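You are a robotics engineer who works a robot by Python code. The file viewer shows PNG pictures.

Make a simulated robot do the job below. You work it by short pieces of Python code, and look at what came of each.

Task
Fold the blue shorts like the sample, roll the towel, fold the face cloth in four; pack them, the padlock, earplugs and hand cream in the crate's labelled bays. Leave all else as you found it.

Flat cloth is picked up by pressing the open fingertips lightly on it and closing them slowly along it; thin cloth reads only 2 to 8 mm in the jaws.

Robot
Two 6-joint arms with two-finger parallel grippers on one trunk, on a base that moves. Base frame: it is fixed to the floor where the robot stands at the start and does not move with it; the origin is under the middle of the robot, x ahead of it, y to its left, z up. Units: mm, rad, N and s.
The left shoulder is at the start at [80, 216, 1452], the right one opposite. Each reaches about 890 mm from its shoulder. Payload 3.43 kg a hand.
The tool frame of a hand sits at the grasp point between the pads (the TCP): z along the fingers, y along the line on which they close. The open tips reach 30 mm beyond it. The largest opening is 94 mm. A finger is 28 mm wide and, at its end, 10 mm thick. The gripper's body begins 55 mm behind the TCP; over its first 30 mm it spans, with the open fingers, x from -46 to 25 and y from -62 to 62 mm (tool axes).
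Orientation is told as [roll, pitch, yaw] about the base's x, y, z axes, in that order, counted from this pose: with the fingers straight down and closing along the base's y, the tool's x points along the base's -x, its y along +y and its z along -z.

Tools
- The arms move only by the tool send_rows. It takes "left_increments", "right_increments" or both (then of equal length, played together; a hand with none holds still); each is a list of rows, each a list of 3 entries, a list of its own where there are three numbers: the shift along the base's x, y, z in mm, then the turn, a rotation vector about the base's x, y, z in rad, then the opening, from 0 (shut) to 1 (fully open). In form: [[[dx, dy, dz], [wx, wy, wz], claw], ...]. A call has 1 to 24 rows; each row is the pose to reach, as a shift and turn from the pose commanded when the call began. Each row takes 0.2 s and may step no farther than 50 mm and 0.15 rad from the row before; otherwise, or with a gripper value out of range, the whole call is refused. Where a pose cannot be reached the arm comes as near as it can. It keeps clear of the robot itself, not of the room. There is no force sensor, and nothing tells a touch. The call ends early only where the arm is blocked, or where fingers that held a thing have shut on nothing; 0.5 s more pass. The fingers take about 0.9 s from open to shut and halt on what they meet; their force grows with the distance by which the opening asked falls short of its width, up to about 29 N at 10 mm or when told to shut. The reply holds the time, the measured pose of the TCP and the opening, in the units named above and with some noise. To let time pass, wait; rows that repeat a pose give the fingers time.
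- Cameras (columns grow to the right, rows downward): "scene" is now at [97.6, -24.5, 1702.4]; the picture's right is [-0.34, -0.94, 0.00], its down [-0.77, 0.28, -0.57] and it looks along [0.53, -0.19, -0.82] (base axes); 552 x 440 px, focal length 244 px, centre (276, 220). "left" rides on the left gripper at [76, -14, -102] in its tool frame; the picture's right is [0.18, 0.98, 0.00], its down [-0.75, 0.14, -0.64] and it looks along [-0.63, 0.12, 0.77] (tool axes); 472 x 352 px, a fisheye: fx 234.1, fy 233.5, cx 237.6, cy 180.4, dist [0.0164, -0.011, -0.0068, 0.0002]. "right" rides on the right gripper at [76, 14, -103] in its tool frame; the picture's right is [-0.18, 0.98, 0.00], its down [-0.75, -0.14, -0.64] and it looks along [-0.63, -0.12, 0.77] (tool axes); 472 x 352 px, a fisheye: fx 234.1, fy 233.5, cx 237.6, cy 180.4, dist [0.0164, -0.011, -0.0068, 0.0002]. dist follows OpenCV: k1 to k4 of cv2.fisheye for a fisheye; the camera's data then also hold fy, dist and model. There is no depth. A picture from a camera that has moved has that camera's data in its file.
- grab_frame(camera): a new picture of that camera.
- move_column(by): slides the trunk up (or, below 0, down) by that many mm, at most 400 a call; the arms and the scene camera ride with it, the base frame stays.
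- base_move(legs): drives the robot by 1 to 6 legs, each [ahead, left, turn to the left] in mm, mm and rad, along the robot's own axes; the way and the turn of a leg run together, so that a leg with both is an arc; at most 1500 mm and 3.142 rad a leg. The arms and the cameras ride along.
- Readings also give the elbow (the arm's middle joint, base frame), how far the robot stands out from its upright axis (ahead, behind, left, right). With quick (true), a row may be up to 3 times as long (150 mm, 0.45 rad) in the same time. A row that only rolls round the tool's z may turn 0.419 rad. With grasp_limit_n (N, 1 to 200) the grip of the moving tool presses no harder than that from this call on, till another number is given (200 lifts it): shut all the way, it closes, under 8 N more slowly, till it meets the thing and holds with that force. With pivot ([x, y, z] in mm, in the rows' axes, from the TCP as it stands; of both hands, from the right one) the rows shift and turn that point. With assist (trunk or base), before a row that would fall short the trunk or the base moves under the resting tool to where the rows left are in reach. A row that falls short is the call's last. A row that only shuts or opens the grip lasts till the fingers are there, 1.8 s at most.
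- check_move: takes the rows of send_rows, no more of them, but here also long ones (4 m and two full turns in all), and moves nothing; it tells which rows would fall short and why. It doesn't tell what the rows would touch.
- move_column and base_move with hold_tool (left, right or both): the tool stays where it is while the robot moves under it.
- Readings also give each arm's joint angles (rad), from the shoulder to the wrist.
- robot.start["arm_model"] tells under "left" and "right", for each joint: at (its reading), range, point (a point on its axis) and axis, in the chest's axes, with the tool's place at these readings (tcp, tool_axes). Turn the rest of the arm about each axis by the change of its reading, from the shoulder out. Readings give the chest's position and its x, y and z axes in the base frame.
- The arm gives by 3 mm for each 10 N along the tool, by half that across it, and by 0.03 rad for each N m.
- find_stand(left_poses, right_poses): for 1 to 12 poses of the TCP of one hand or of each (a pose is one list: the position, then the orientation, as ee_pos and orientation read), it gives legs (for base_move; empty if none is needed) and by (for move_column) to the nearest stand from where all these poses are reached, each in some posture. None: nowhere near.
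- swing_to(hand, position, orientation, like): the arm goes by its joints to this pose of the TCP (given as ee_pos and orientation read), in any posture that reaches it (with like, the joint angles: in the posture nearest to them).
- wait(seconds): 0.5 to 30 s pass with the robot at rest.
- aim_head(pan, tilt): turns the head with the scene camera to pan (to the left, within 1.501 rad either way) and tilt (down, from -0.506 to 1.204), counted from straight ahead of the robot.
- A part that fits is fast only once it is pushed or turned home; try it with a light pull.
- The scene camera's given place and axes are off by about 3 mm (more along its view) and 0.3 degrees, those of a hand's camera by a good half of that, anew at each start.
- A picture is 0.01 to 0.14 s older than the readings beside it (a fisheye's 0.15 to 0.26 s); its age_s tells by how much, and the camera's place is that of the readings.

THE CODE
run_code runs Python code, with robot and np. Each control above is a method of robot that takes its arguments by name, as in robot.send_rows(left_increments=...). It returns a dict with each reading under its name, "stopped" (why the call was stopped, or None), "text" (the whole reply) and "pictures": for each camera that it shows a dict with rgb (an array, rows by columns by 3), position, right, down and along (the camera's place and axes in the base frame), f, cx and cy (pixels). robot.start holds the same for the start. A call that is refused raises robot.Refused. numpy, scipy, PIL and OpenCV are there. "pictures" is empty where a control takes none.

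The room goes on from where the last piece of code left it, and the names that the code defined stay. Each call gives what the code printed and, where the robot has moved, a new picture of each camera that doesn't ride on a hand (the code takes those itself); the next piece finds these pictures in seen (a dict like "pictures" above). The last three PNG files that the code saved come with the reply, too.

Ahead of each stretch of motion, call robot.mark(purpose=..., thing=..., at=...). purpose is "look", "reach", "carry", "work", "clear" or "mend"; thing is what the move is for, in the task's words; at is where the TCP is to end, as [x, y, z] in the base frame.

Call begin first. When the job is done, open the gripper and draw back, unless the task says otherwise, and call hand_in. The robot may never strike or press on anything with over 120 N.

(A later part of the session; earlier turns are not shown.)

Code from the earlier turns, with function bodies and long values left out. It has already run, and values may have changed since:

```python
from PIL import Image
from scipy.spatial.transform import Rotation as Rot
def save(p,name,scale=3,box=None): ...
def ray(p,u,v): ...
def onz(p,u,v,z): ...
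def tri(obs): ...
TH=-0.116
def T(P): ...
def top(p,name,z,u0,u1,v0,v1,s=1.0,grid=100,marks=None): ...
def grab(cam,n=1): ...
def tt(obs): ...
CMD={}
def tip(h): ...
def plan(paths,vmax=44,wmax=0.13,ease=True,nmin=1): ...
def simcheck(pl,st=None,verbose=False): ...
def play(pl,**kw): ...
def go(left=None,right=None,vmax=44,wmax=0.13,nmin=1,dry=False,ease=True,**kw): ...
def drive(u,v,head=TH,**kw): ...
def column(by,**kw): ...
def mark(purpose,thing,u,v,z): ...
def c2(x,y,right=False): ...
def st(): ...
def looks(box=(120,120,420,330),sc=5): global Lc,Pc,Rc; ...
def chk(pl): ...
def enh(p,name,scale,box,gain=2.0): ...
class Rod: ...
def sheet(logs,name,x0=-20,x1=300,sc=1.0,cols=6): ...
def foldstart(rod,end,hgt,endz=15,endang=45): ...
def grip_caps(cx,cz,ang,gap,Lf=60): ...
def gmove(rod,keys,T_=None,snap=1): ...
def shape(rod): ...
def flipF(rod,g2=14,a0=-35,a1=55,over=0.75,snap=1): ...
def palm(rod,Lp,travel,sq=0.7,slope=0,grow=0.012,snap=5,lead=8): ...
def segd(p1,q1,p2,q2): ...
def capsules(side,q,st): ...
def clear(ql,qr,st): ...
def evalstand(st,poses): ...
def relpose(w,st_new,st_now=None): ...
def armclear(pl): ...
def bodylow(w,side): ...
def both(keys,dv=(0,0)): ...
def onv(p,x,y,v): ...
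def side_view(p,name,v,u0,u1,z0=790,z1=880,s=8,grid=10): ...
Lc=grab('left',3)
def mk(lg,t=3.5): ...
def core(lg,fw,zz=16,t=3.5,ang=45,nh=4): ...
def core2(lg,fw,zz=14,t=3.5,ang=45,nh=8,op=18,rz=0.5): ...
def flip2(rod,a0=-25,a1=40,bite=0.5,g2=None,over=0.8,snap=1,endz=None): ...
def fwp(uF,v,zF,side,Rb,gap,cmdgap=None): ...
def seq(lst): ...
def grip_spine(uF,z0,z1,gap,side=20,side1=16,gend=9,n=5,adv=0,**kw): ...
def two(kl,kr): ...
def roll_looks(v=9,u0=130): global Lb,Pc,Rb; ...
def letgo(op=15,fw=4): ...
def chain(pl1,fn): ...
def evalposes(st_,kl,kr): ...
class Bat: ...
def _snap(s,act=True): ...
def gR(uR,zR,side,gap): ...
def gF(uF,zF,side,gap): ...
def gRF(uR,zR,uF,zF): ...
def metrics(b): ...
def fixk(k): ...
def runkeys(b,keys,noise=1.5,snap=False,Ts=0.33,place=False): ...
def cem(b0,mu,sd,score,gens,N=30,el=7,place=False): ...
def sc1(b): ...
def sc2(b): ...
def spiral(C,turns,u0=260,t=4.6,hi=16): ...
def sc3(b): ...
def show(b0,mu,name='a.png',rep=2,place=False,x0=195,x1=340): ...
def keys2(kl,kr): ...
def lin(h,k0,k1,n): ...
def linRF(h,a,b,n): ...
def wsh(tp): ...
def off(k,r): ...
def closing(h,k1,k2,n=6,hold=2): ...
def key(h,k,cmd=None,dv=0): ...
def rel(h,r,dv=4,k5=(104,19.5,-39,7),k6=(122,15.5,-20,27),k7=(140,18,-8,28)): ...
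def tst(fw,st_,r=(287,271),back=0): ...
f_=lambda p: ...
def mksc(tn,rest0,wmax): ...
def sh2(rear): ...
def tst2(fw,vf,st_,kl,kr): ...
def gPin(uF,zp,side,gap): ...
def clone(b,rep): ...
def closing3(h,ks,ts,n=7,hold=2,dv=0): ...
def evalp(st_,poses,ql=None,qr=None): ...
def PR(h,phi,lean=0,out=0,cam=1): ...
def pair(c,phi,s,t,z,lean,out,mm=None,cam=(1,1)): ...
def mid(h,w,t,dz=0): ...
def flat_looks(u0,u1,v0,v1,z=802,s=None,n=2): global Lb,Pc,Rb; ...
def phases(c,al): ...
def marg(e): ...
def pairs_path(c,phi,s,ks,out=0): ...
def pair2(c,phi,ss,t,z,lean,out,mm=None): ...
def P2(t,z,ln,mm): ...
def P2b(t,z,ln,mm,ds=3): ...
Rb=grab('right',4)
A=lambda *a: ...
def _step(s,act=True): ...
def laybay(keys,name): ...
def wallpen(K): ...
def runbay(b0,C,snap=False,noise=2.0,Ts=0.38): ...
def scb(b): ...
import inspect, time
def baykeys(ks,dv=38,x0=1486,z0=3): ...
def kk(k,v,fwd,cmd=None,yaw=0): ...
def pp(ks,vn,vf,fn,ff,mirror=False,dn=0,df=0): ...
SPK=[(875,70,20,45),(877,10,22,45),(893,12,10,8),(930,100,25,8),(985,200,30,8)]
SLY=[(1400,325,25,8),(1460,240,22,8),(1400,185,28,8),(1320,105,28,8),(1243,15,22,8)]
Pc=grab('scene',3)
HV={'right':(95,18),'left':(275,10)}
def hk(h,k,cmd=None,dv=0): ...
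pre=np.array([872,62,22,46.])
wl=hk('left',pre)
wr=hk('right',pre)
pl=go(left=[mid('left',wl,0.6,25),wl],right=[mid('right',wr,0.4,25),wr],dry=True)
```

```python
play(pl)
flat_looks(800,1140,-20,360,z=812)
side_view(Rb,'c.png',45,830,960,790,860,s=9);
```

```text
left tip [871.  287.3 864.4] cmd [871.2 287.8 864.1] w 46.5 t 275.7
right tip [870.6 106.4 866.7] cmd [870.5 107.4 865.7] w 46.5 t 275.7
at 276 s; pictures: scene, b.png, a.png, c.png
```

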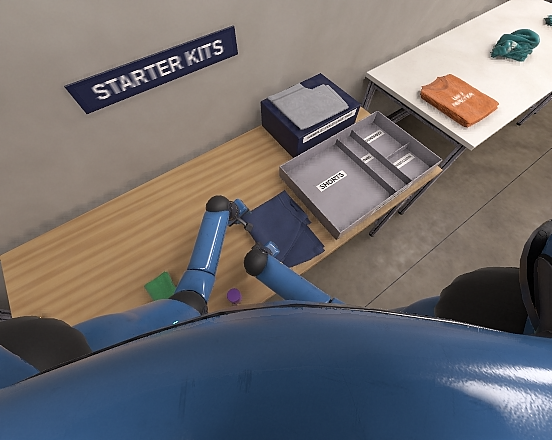

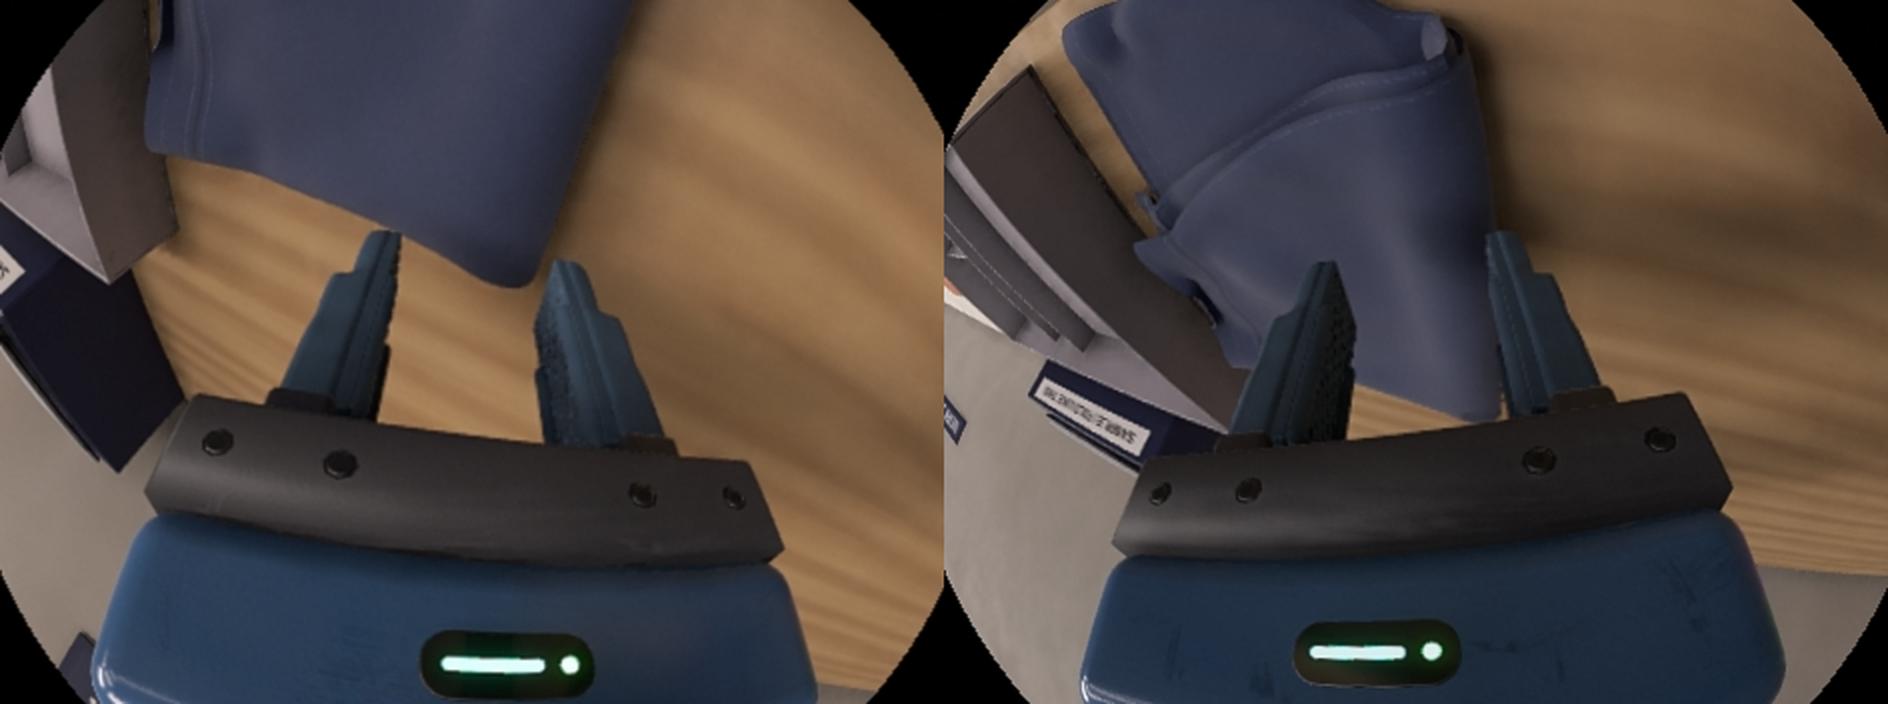

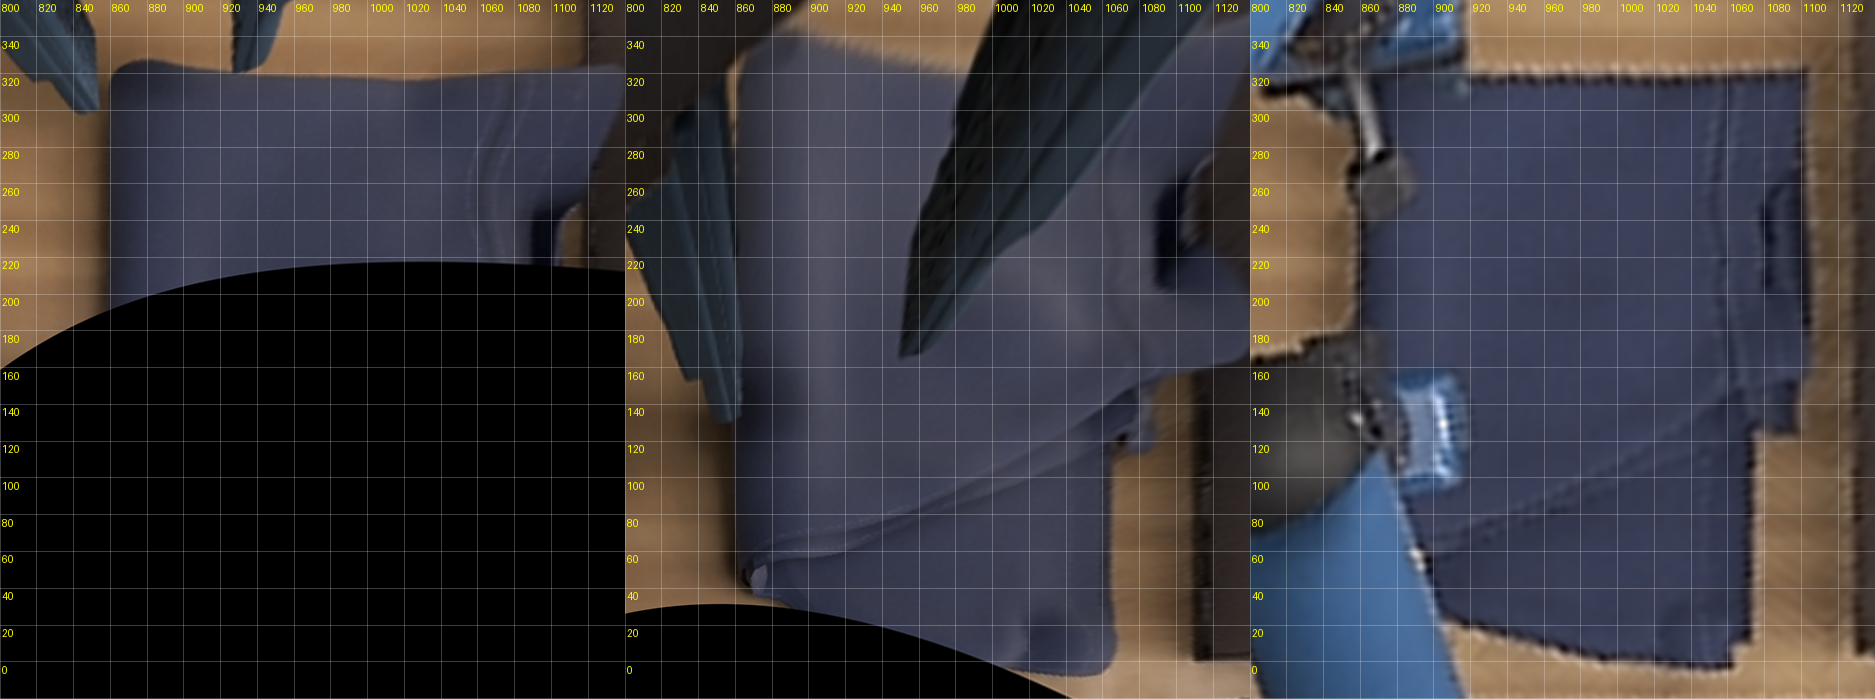

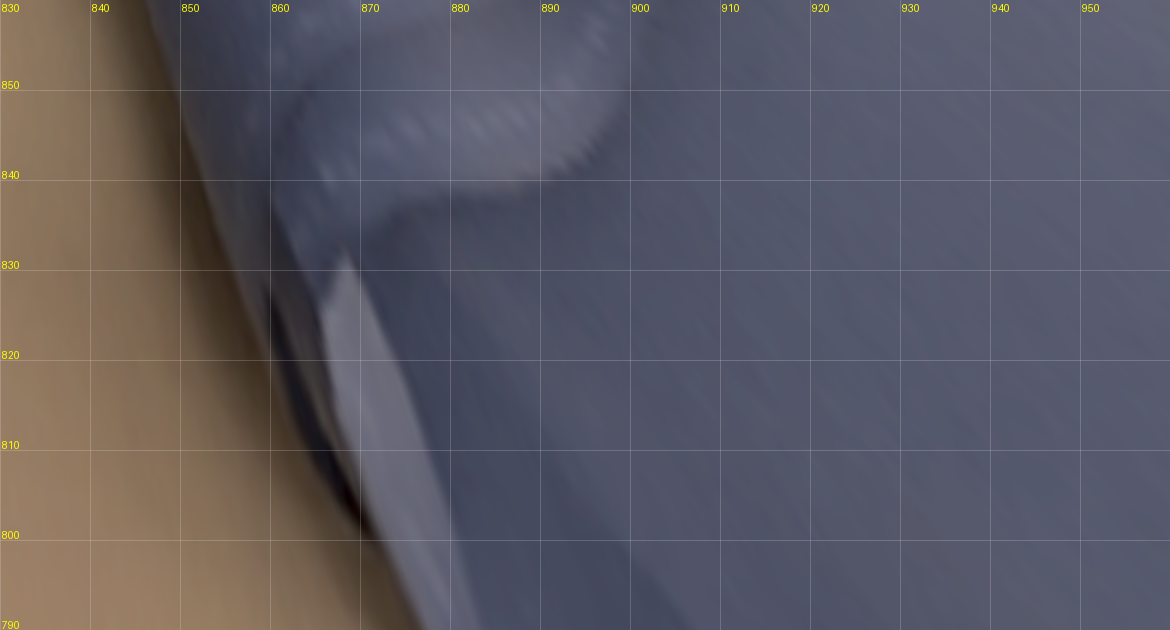

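```python
def closeN(ks,ts,offs,n=6,hold=2):
    ks=np.array(ks,float); rows=[]
    for i in range(1,n+1):
        tl=np.clip((i-0.45)/(n-0.45),0,1); k=np.array([np.interp(tl,ts,ks[:,j]) for j in range(4)])
        rows.append({h:hk(h,off(k,r),max(0,ks[0,3]*(1-i/n))) for h,r in offs.items()})
    return seq(rows+[rows[-1]]*hold)
sA=gRF(-8,22,33,36);sB=gRF(-5,1.2,33,17);sC=gRF(7,2,32.5,13.5);sD=np.array([29,12.5,16,8.])
offs={'left':860,'right':861}
pl1=plan({h:[hk(h,off(sA,r)),hk(h,off(sB,r))] for h,r in offs.items()},vmax=18)
pl=chain(pl1,lambda:closeN([sB,sC,sD],[0,0.4,1],offs))
simcheck(pl);armclear(pl)
if chk(pl):
    play(pl,grasp_limit_n=200); st()
    flat_looks(800,1140,-20,360,z=812)
```

```text
left rows 12 ik err [0, 0, 0, 0, 0, 0, 0, 0, 0, 0, 0, 0] min elbow z 1142 max dq 0.09 end q [-0.27  0.31  0.    0.99  0.08 -0.98  0.78]
right rows 12 ik err [0, 0, 0, 0, 0, 0, 0, 0, 0, 0, 0, 0] min elbow z 1126 max dq 0.08 end q [-0.7  -0.07  0.    1.45 -0.35 -1.14  0.25]
clear [48, 47, 47, 47, 47, 47, 47, 47, 47, 47, 47, 47]
every row is in reach
left tip [888.1 286.8 817.6] cmd [888.4 287.8 814.7] w 8.2 t 278.2
right tip [888.  107.8 818.8] cmd [888.9 107.4 816.4] w 8.6 t 278.2
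left low [888.8 274.  815.4] cmd [889.  275.  812.5] w 8.2 q [-0.274, 0.3, 0.0, 1.016, 0.08, -0.995, 0.787]
right low [889.2  95.5 814.8] cmd [890.   95.  812.5] w 8.6 q [-0.703, -0.072, 0.0, 1.463, -0.358, -1.136, 0.246]
at 278 s; pictures: scene, b.png, a.png
```

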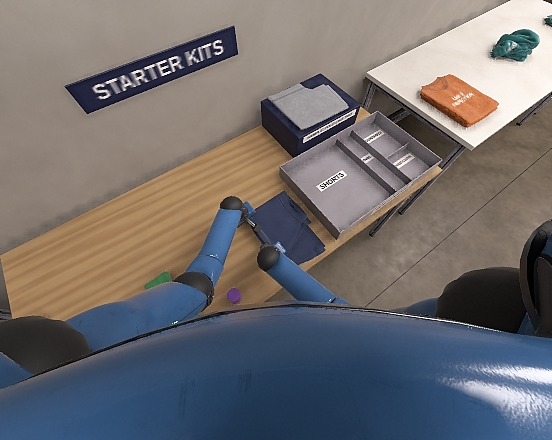

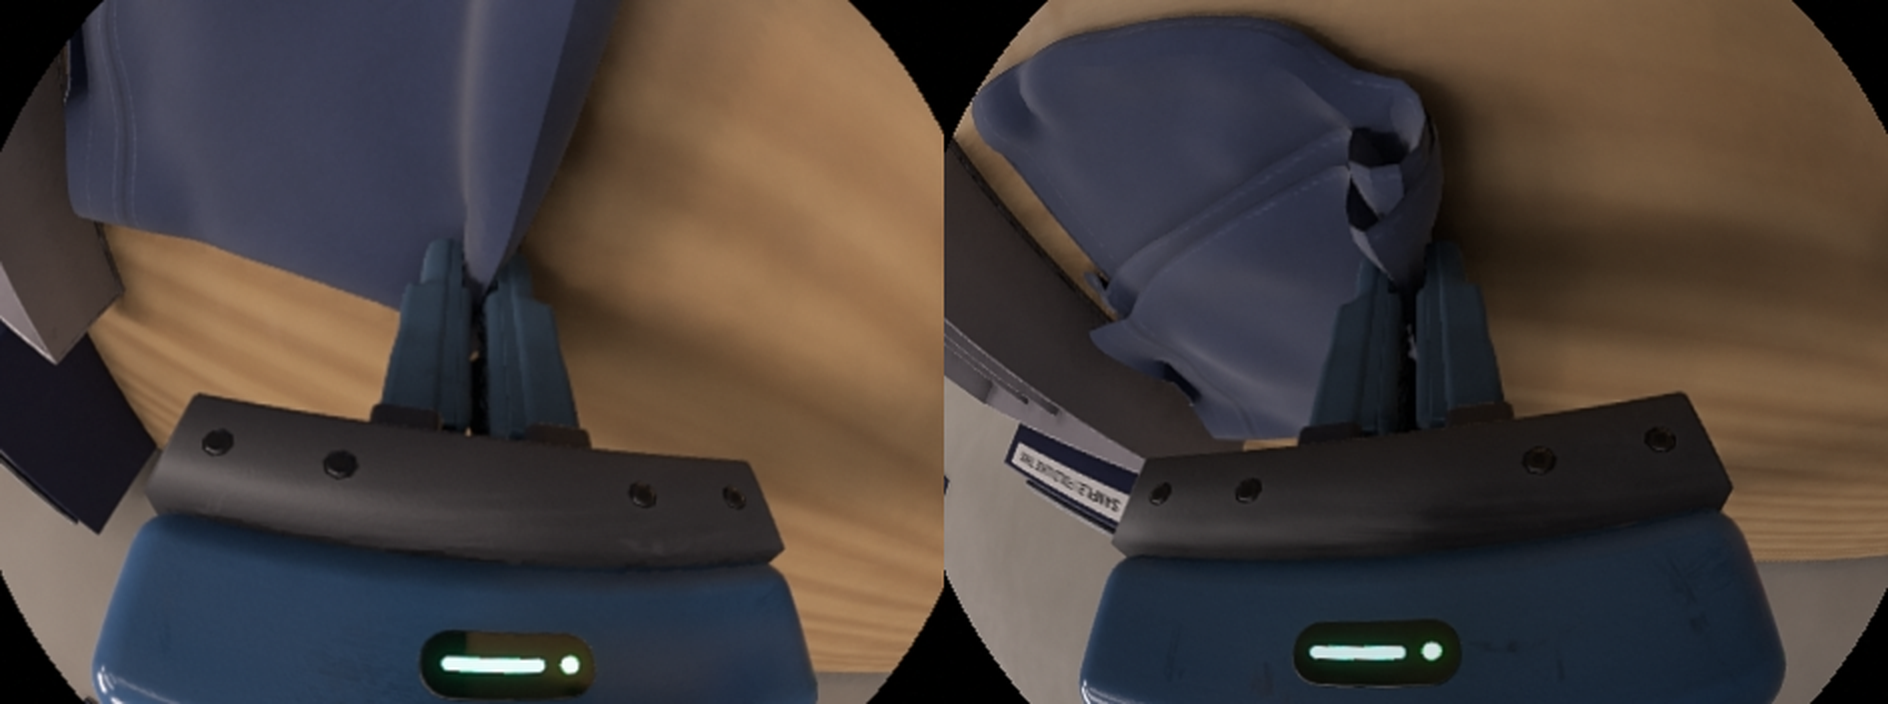

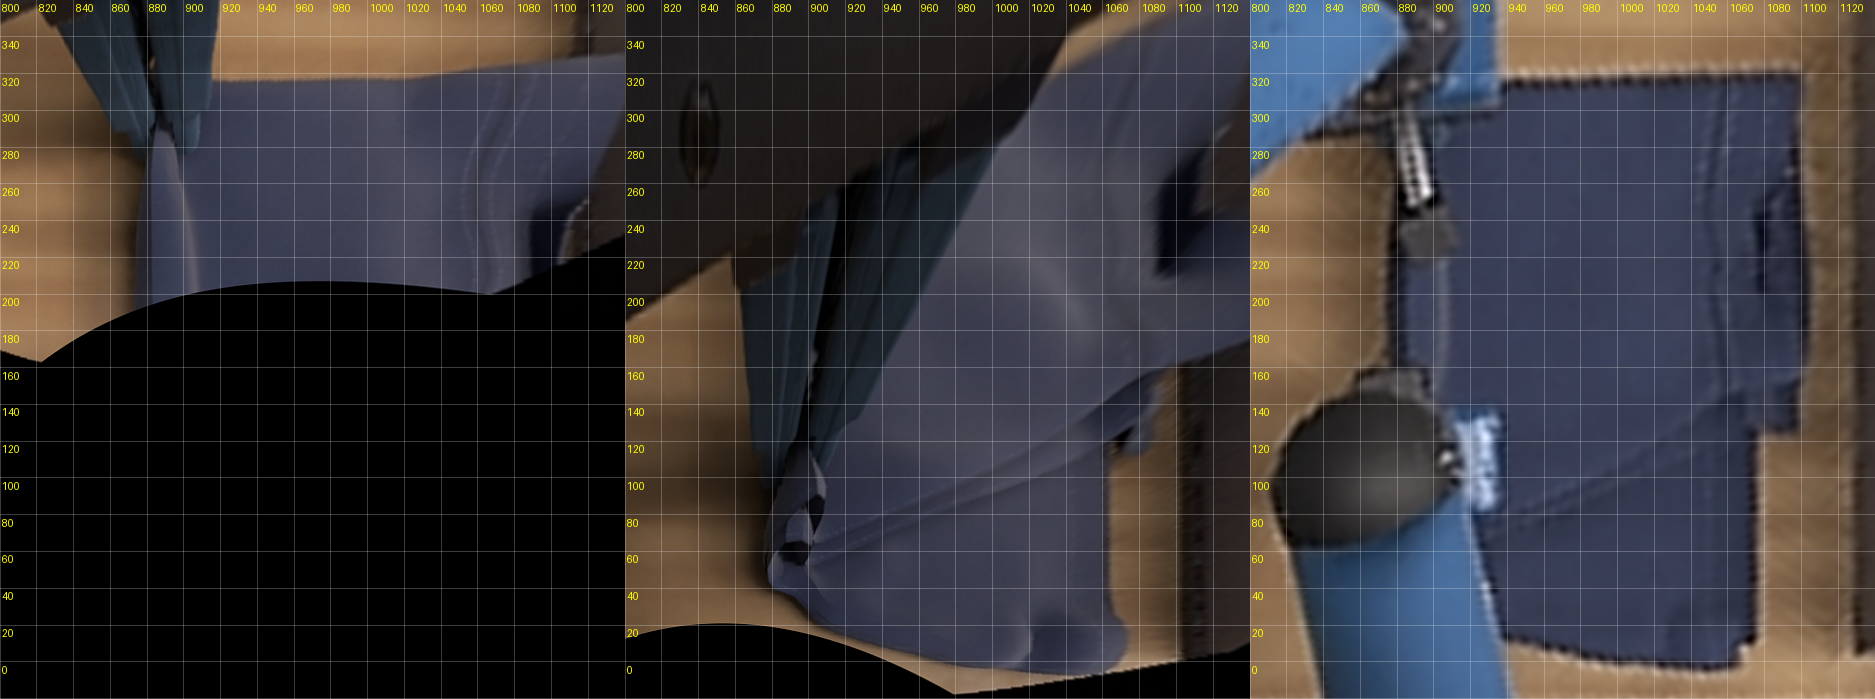

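```python
mark('carry','blue shorts',1255,230,845)
LK=[((912,65,24,8),0),((962,155,30,8),0),((1008,240,28,8),8),((1037,315,25,8),36)]
pl=go(left=[hk('left',k,0,dv) for k,dv in LK],right=[hk('right',k,0,dv) for k,dv in LK],vmax=34,dry=True); armclear(pl)
if chk(pl):
    play(pl); st(); looks((150,60,450,320),5)
```

```text
left rows 11 ik err [0, 0, 0, 0, 0, 0, 0, 0, 0, 0, 0] min elbow z 1148 max dq 0.13 end q [-0.37  0.65  0.    1.36  0.13 -1.56  0.96]
right rows 11 ik err [0, 0, 0, 0, 0, 0, 0, 0, 0, 0, 0] min elbow z 1126 max dq 0.1 end q [-0.35  0.15  0.    2.15 -0.37 -1.87 -0.42]
clear [48, 48, 48, 48, 48, 48, 48, 48, 48, 48, 48]
every row is in reach
left tip [1036.4  323.3 1116.8] cmd [1036.   323.8 1117. ] w 7.9 t 280.9
right tip [1036.1  143.4 1117.6] cmd [1035.3  143.4 1118.6] w 8.2 t 280.9
left low [1037.3  310.5 1114.8] cmd [1037.  311. 1115.] w 7.9 q [-0.372, 0.648, 0.0, 1.372, 0.129, -1.571, 0.96]
right low [1037.9  131.  1114. ] cmd [1037.  131. 1115.] w 8.2 q [-0.356, 0.147, 0.0, 2.152, -0.368, -1.871, -0.422]
at 283 s; pictures: scene, a.png, b.png
```

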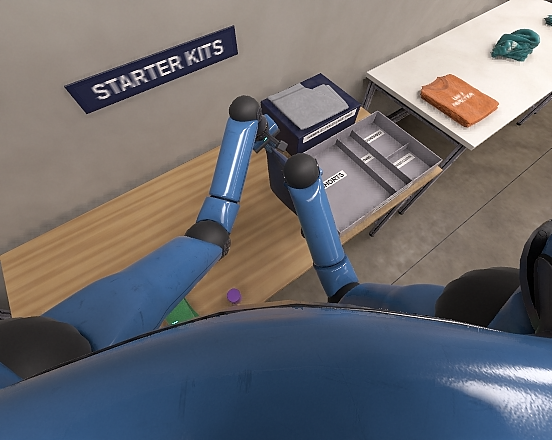

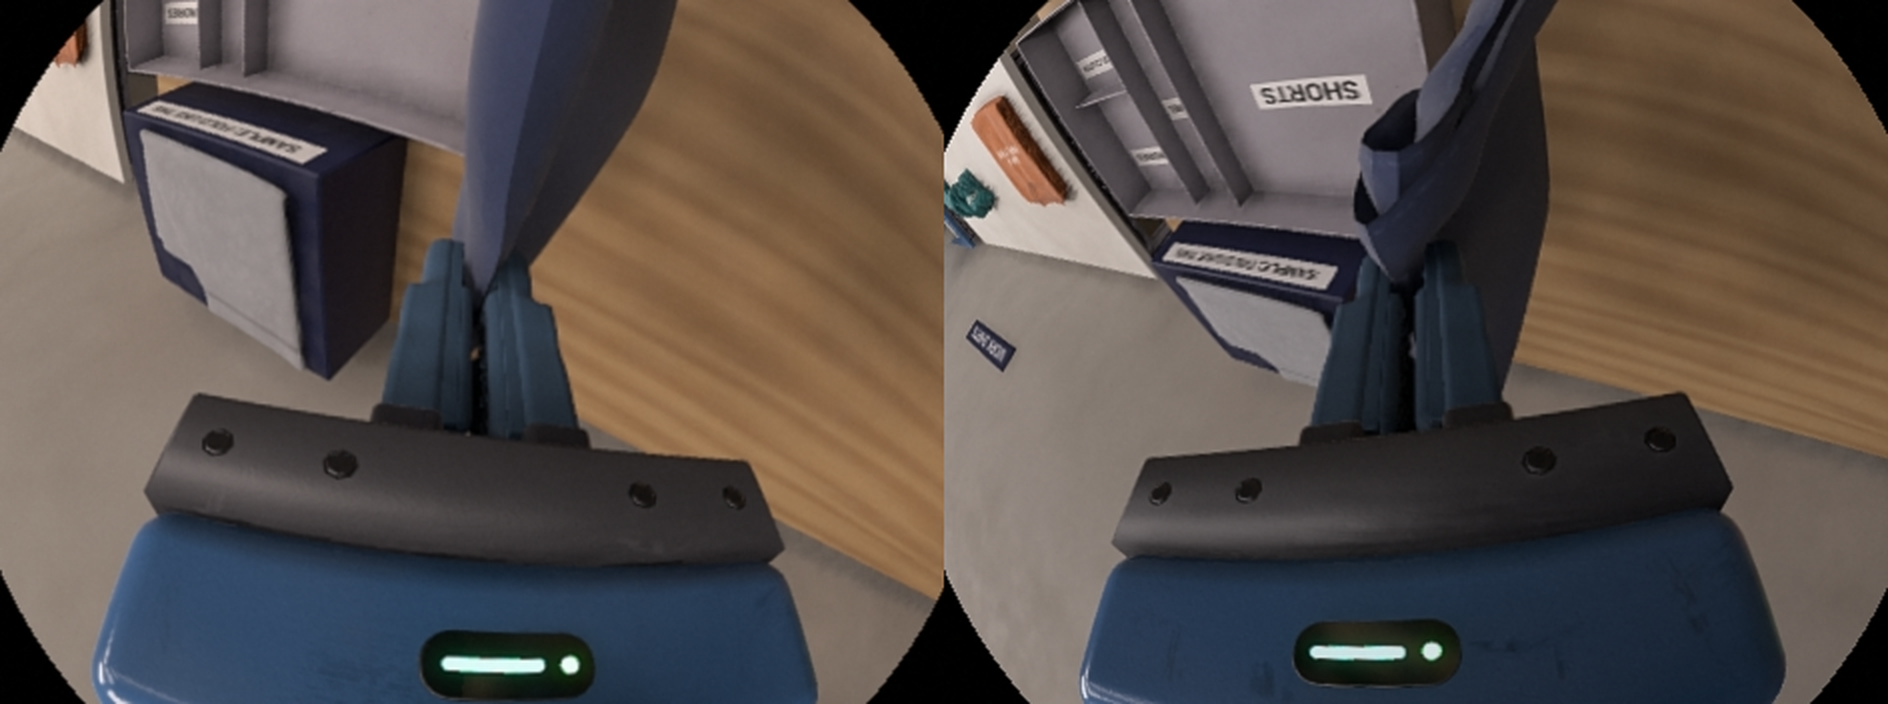

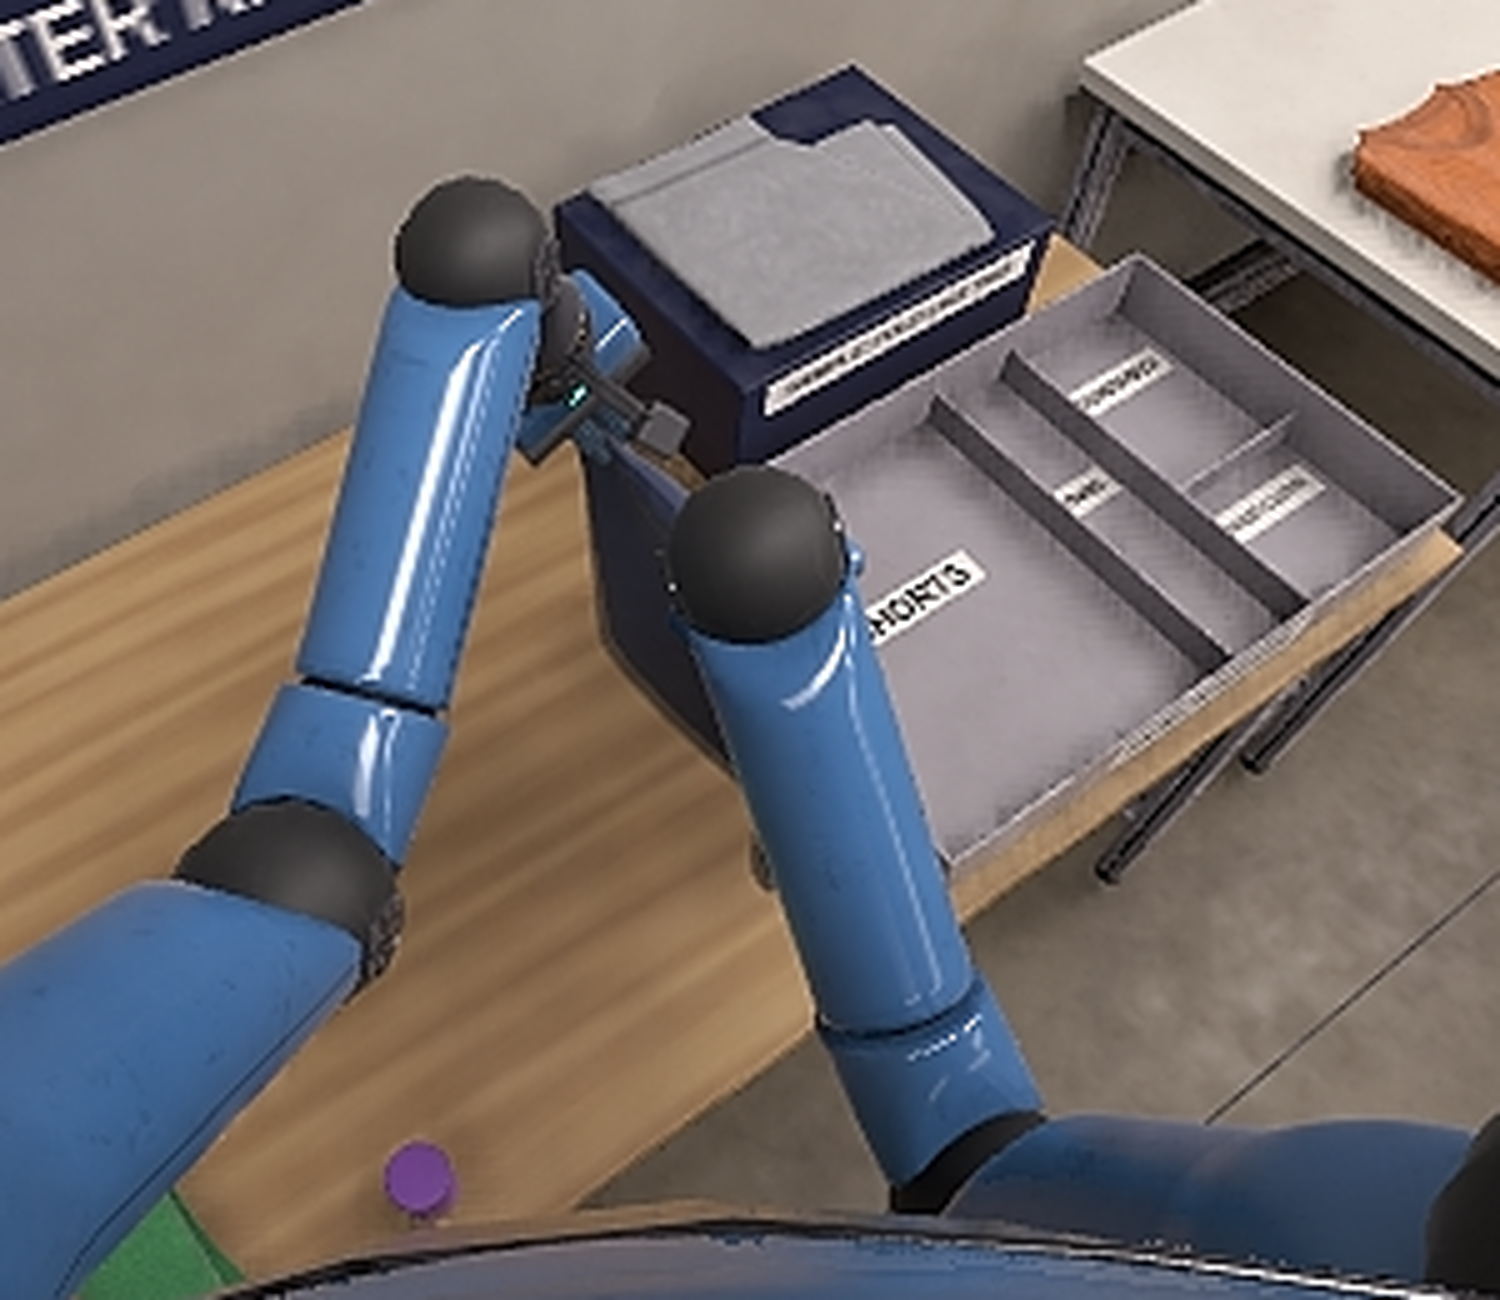

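```python
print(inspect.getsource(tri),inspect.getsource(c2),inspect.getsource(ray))
sc=lambda x,y:(Pc,150+x/5,60+y/5)
R_=lambda x,y:(Rc,(x-944)/2-0.5,y/2-0.5)
L_=lambda x,y:(Lc,x/2-0.5,y/2-0.5)
print('far right rim',tt([sc(1137,255),R_(1128,213),L_(128,70)]))
print('div1',tt([sc(935,397),R_(1241,206),L_(245,75)]))
print('div2',tt([sc(1012,352),R_(1197,203),L_(203,68)]))
print('cross',tt([sc(1296,414),R_(1077,104)]))
print('near right rim',tt([sc(1460,497),R_(1018,40)]))
print('hem far corner',tt([sc(605,645),R_(1548,200),L_(640,105)]))
```

```text
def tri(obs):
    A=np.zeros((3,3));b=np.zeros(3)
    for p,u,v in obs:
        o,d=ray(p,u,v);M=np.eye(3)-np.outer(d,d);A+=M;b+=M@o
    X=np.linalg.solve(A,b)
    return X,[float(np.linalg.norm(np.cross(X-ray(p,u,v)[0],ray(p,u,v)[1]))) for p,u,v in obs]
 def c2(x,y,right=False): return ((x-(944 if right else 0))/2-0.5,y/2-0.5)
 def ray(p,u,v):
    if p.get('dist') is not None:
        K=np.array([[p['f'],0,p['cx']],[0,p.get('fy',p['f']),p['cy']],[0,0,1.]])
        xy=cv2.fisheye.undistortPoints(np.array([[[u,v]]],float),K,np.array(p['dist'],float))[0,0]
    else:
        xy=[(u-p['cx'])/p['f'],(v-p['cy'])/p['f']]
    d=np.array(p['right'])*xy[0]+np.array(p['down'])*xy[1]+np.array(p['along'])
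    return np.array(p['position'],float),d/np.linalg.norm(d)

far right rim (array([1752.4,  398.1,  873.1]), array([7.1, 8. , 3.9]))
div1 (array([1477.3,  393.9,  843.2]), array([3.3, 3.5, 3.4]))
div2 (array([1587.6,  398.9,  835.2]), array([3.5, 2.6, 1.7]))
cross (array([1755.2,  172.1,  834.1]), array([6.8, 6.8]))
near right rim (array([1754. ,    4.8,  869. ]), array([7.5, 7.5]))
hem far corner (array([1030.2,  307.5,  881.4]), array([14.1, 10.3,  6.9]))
at 283 s; pictures: none, as the robot has not moved
```

```python
drive(1062,-238,TH-0.52)
st(); looks((130,60,430,320),5)
```

```text
base None [1071.927 -241.257   -0.522 1490.   ] t 286.5
left low [1454.4  306.9 1115.5] cmd [1454.4  306.9 1115.5] w 7.9 q [-0.37, 0.648, 0.0, 1.37, 0.129, -1.567, 0.958]
right low [1454.   127.2 1115.3] cmd [1454.   127.2 1115.3] w 8.2 q [-0.358, 0.148, 0.0, 2.152, -0.37, -1.869, -0.421]
at 288 s; pictures: scene, a.png, b.png
```

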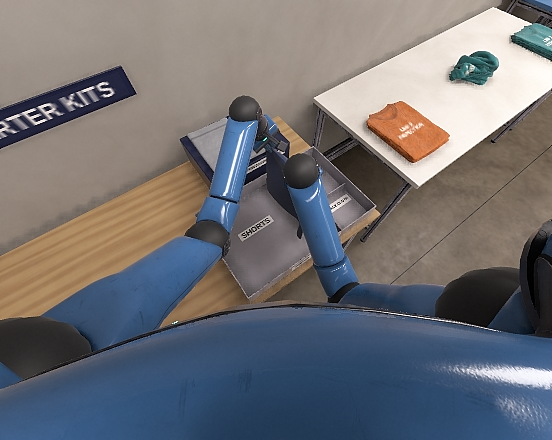

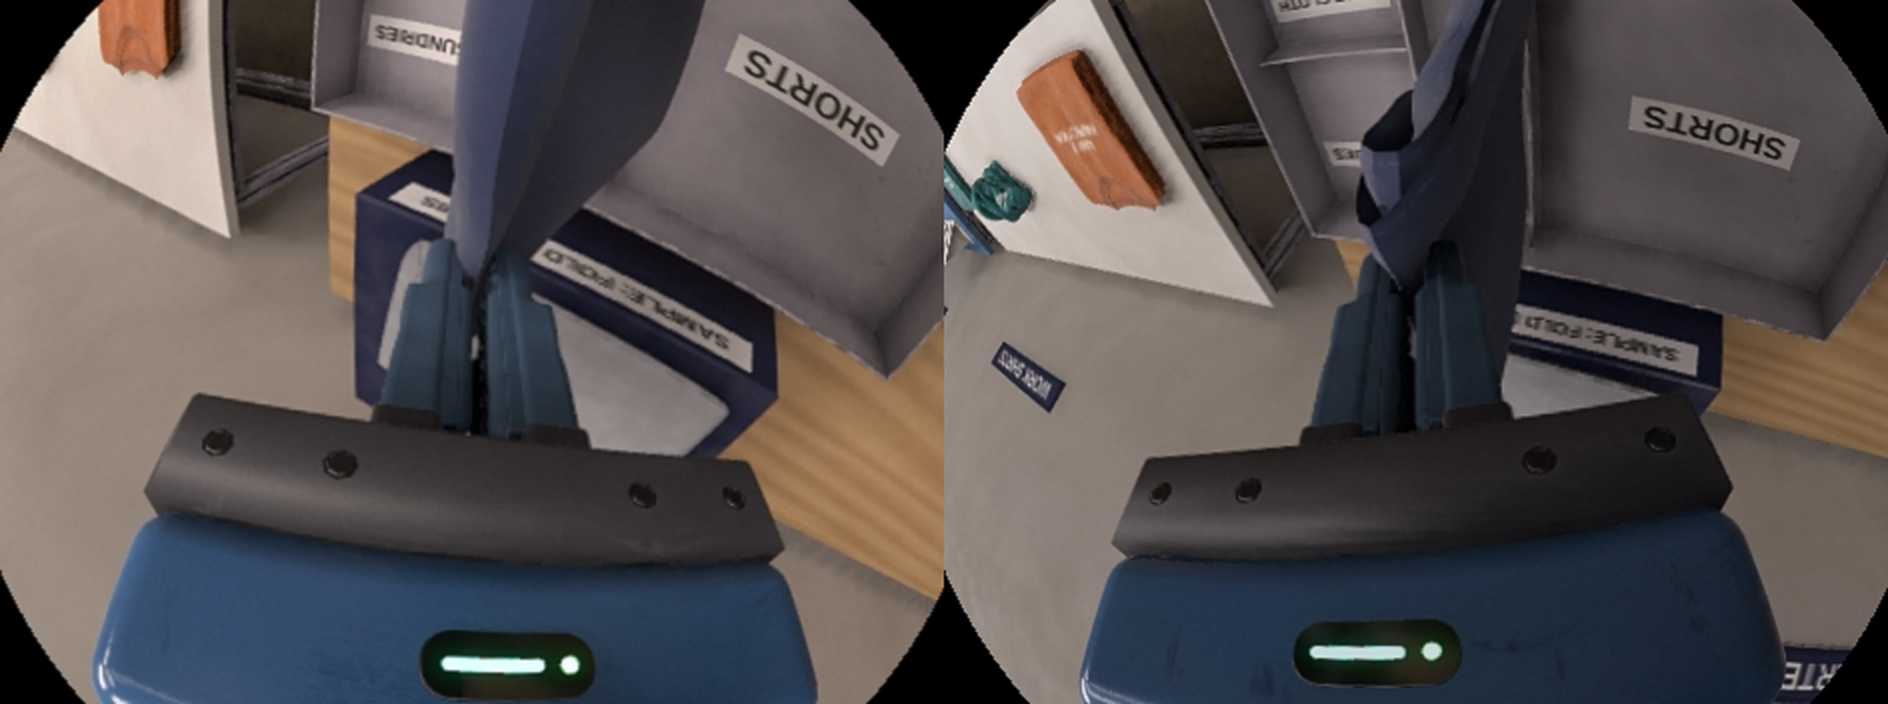

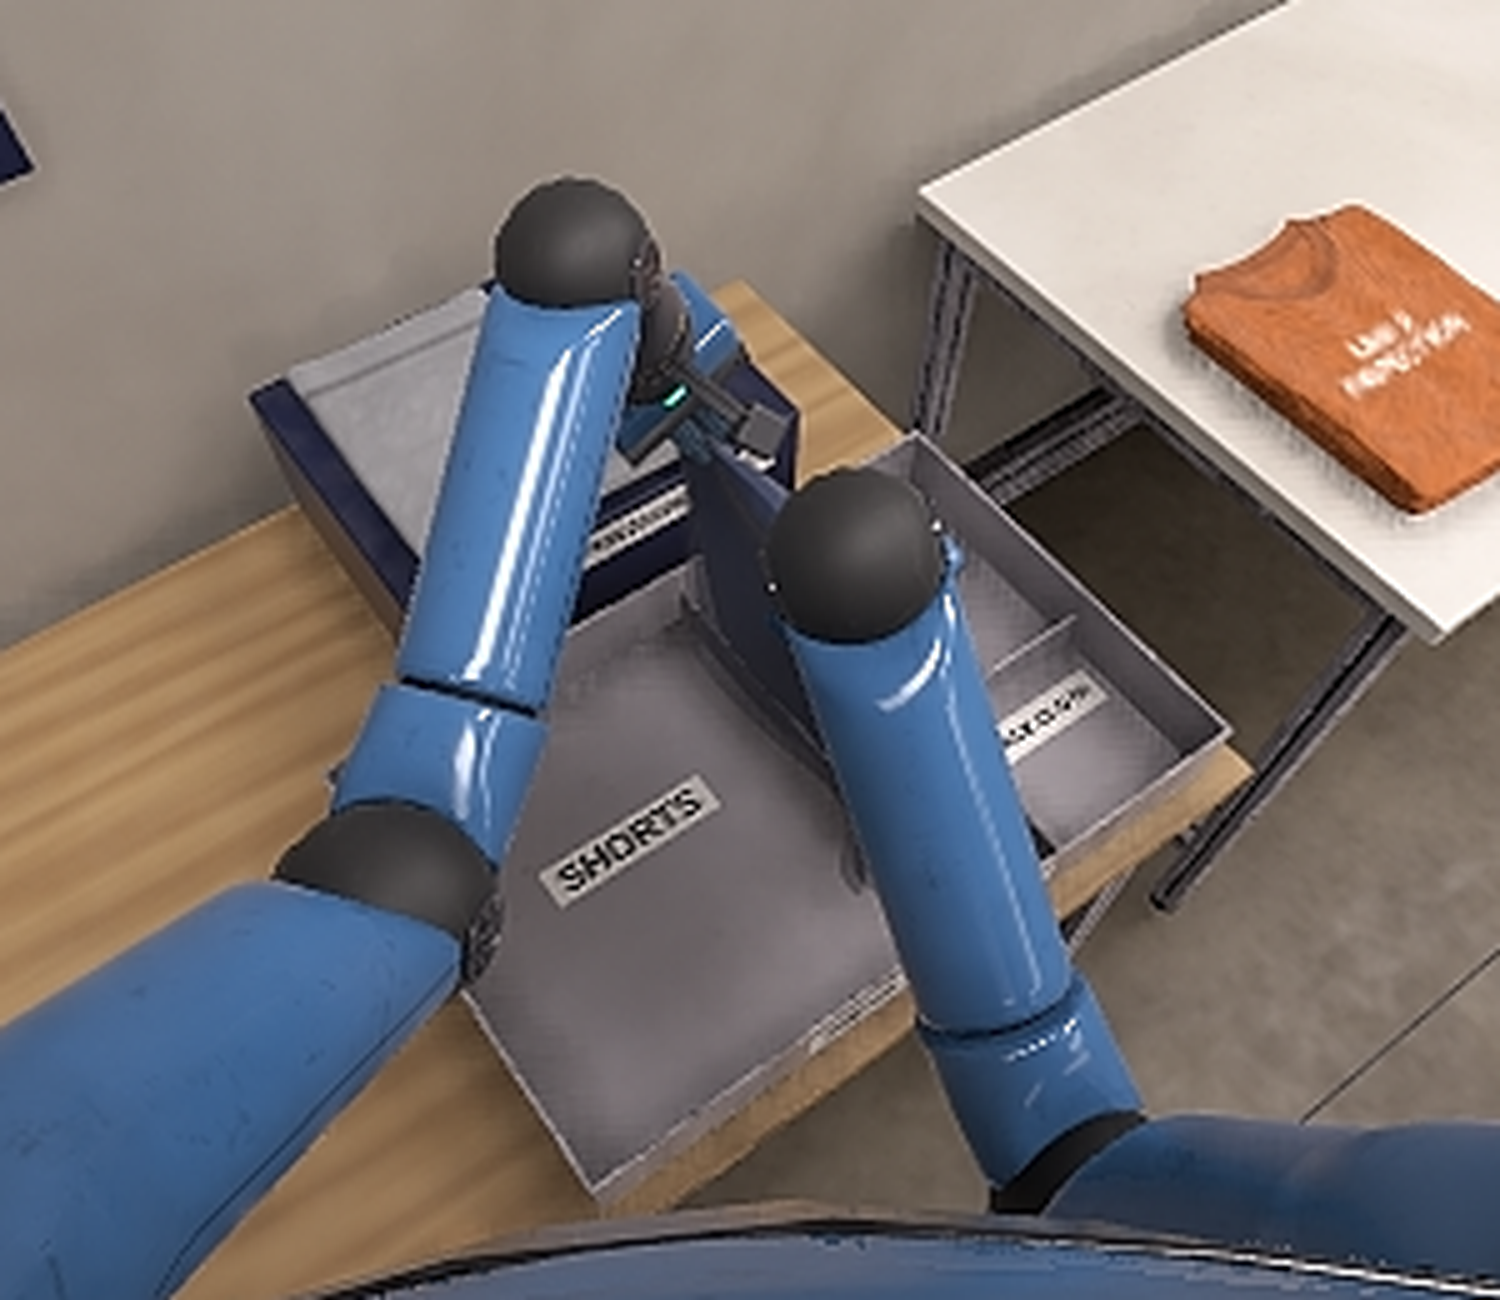

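```python
sc=lambda x,y:(Pc,130+x/5,60+y/5)
print('hem far',tt([sc(712,625),L_(660,130)]), tt([sc(712,625),L_(660,130),R_(1525,235)]))
print('far left rim',tt([sc(333,775),L_(888,378),R_(1825,340)]),tt([L_(888,378),R_(1825,340)]))
print('far left floor',tt([L_(878,316),R_(1822,291)]))
print('far right rim',tt([sc(918,433),L_(313,109),R_(1310,236)]))
print('near left rim',T(onz(*sc(597,1190),872)),'near right',T(onz(*sc(1228,733),872)))
print('div1 far floor',T(onz(*R_(1537,232),803)))
Lc=grab('left',2);Rc=grab('right',2);Pc=grab('scene',3)
g=lambda p:Image.fromarray(np.clip(255*(p['rgb']/255.)**0.6,0,255).astype(np.uint8))
g(Rc).crop((170,0,340,220)).resize((850,1100),Image.LANCZOS).save('a.png')
g(Pc).crop((240,130,340,270)).resize((800,1120),Image.LANCZOS).save('b.png')
```

```text
hem far (array([1428.6,  284.4,  969.8]), array([4., 4.])) (array([1444.2,  292.7,  939.7]), array([ 5.5, 17.7, 21. ]))
far left rim (array([1138.3,  394.5,  875. ]), array([1.3, 1.8, 2.4])) (array([1131.7,  400.3,  867.4]), array([0.3, 0.3]))
far left floor (array([1149. ,  375.3,  818.1]), array([7.4, 7.4]))
far right rim (array([1752. ,  398.2,  875. ]), array([3.5, 1.1, 2.4]))
near left rim [1136.70867808    3.89409473  872.        ] near right [1749.1730015     5.74208336  872.        ]
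div1 far floor [1482.01785832  408.36413891  803.        ]
at 290 s; pictures: a.png, b.png
```

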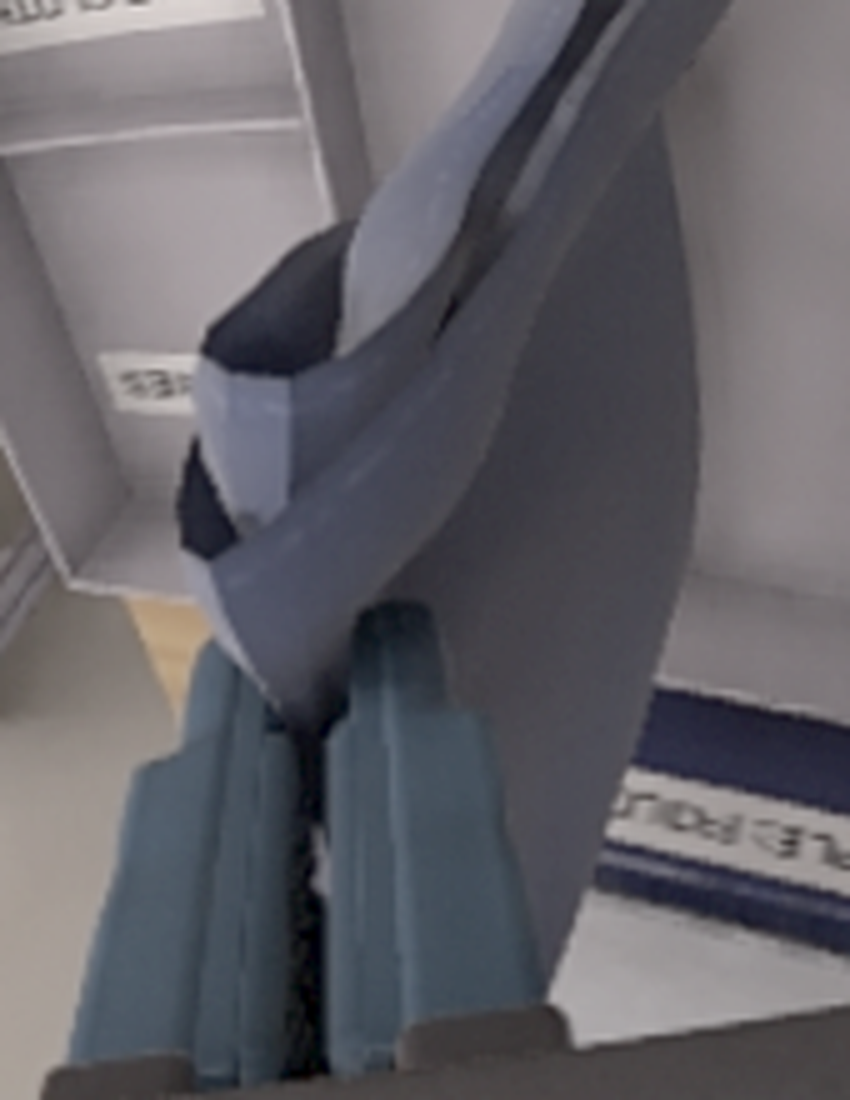

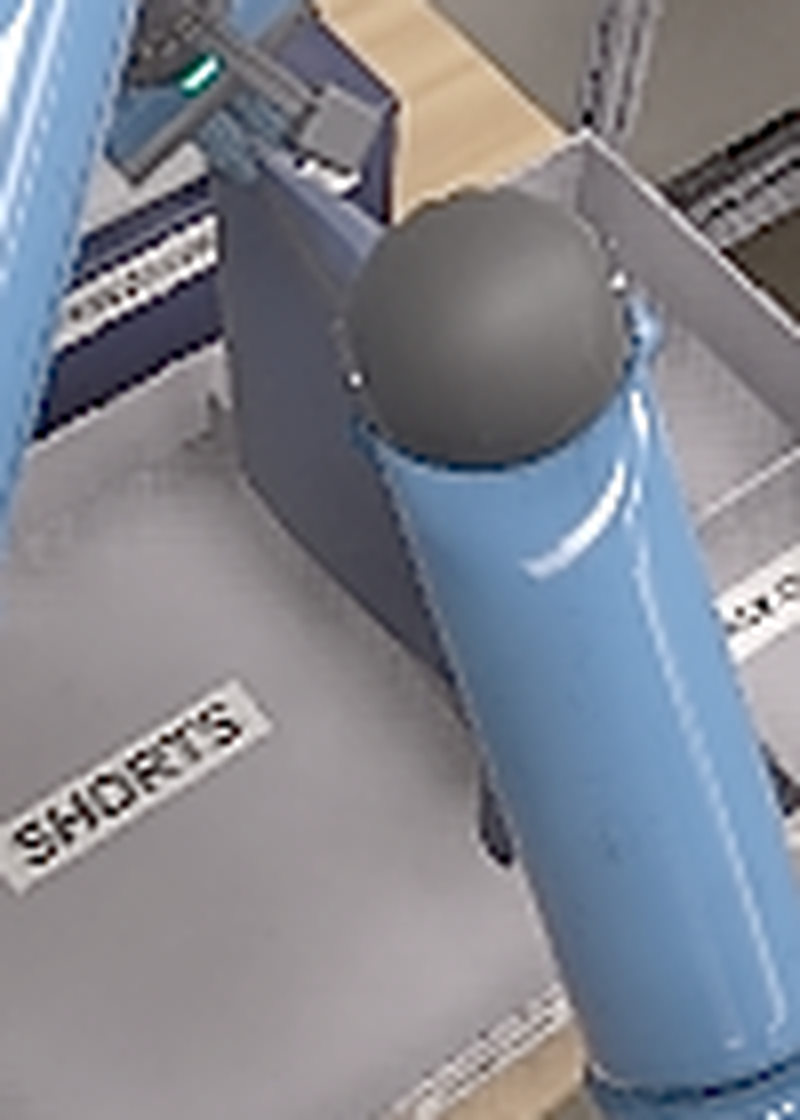

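```python
DK=[(1478,268,24,8),(1478,228,24,8),(1448,195,25,8),(1405,170,27,8),(1370,148,28,8),(1327,110,28,8),(1288,64,28,8),(1253,17,26,8)]
pl=go(left=[hk('left',k,0,41) for k in DK],right=[hk('right',k,0,41) for k in DK],vmax=30,dry=True); armclear(pl)
if chk(pl):
    play(pl); st(); flat_looks(1110,1530,-20,430,z=812)
```

```text
left rows 15 ik err [0, 0, 0, 0, 0, 0, 0, 0, 0, 0, 0, 0, 0, 0, 0] min elbow z 1147 max dq 0.13 end q [-0.05  0.24  0.    1.06  0.34 -0.93  0.45]
right rows 15 ik err [0, 0, 0, 0, 0, 0, 0, 0, 0, 0, 0, 0, 0, 0, 0] min elbow z 1128 max dq 0.11 end q [-0.91  0.13  0.    1.19 -0.56 -1.23  0.48]
clear [48, 48, 48, 48, 48, 48, 48, 48, 48, 48, 48, 47, 44, 44, 44]
every row is in reach
left tip [1256.1  327.8  821.1] cmd [1252.   328.8  819. ] w 8.2 t 293.9
right tip [1254.   148.   822.2] cmd [1251.2  148.4  820.6] w 8.6 t 293.9
left low [1257.1  315.   819. ] cmd [1253.  316.  817.] w 8.2 q [-0.044, 0.232, 0.0, 1.073, 0.347, -0.923, 0.456]
right low [1255.8  135.7  818.5] cmd [1253.  136.  817.] w 8.6 q [-0.918, 0.14, 0.0, 1.18, -0.574, -1.229, 0.49]
at 294 s; pictures: scene, b.png, a.png
```

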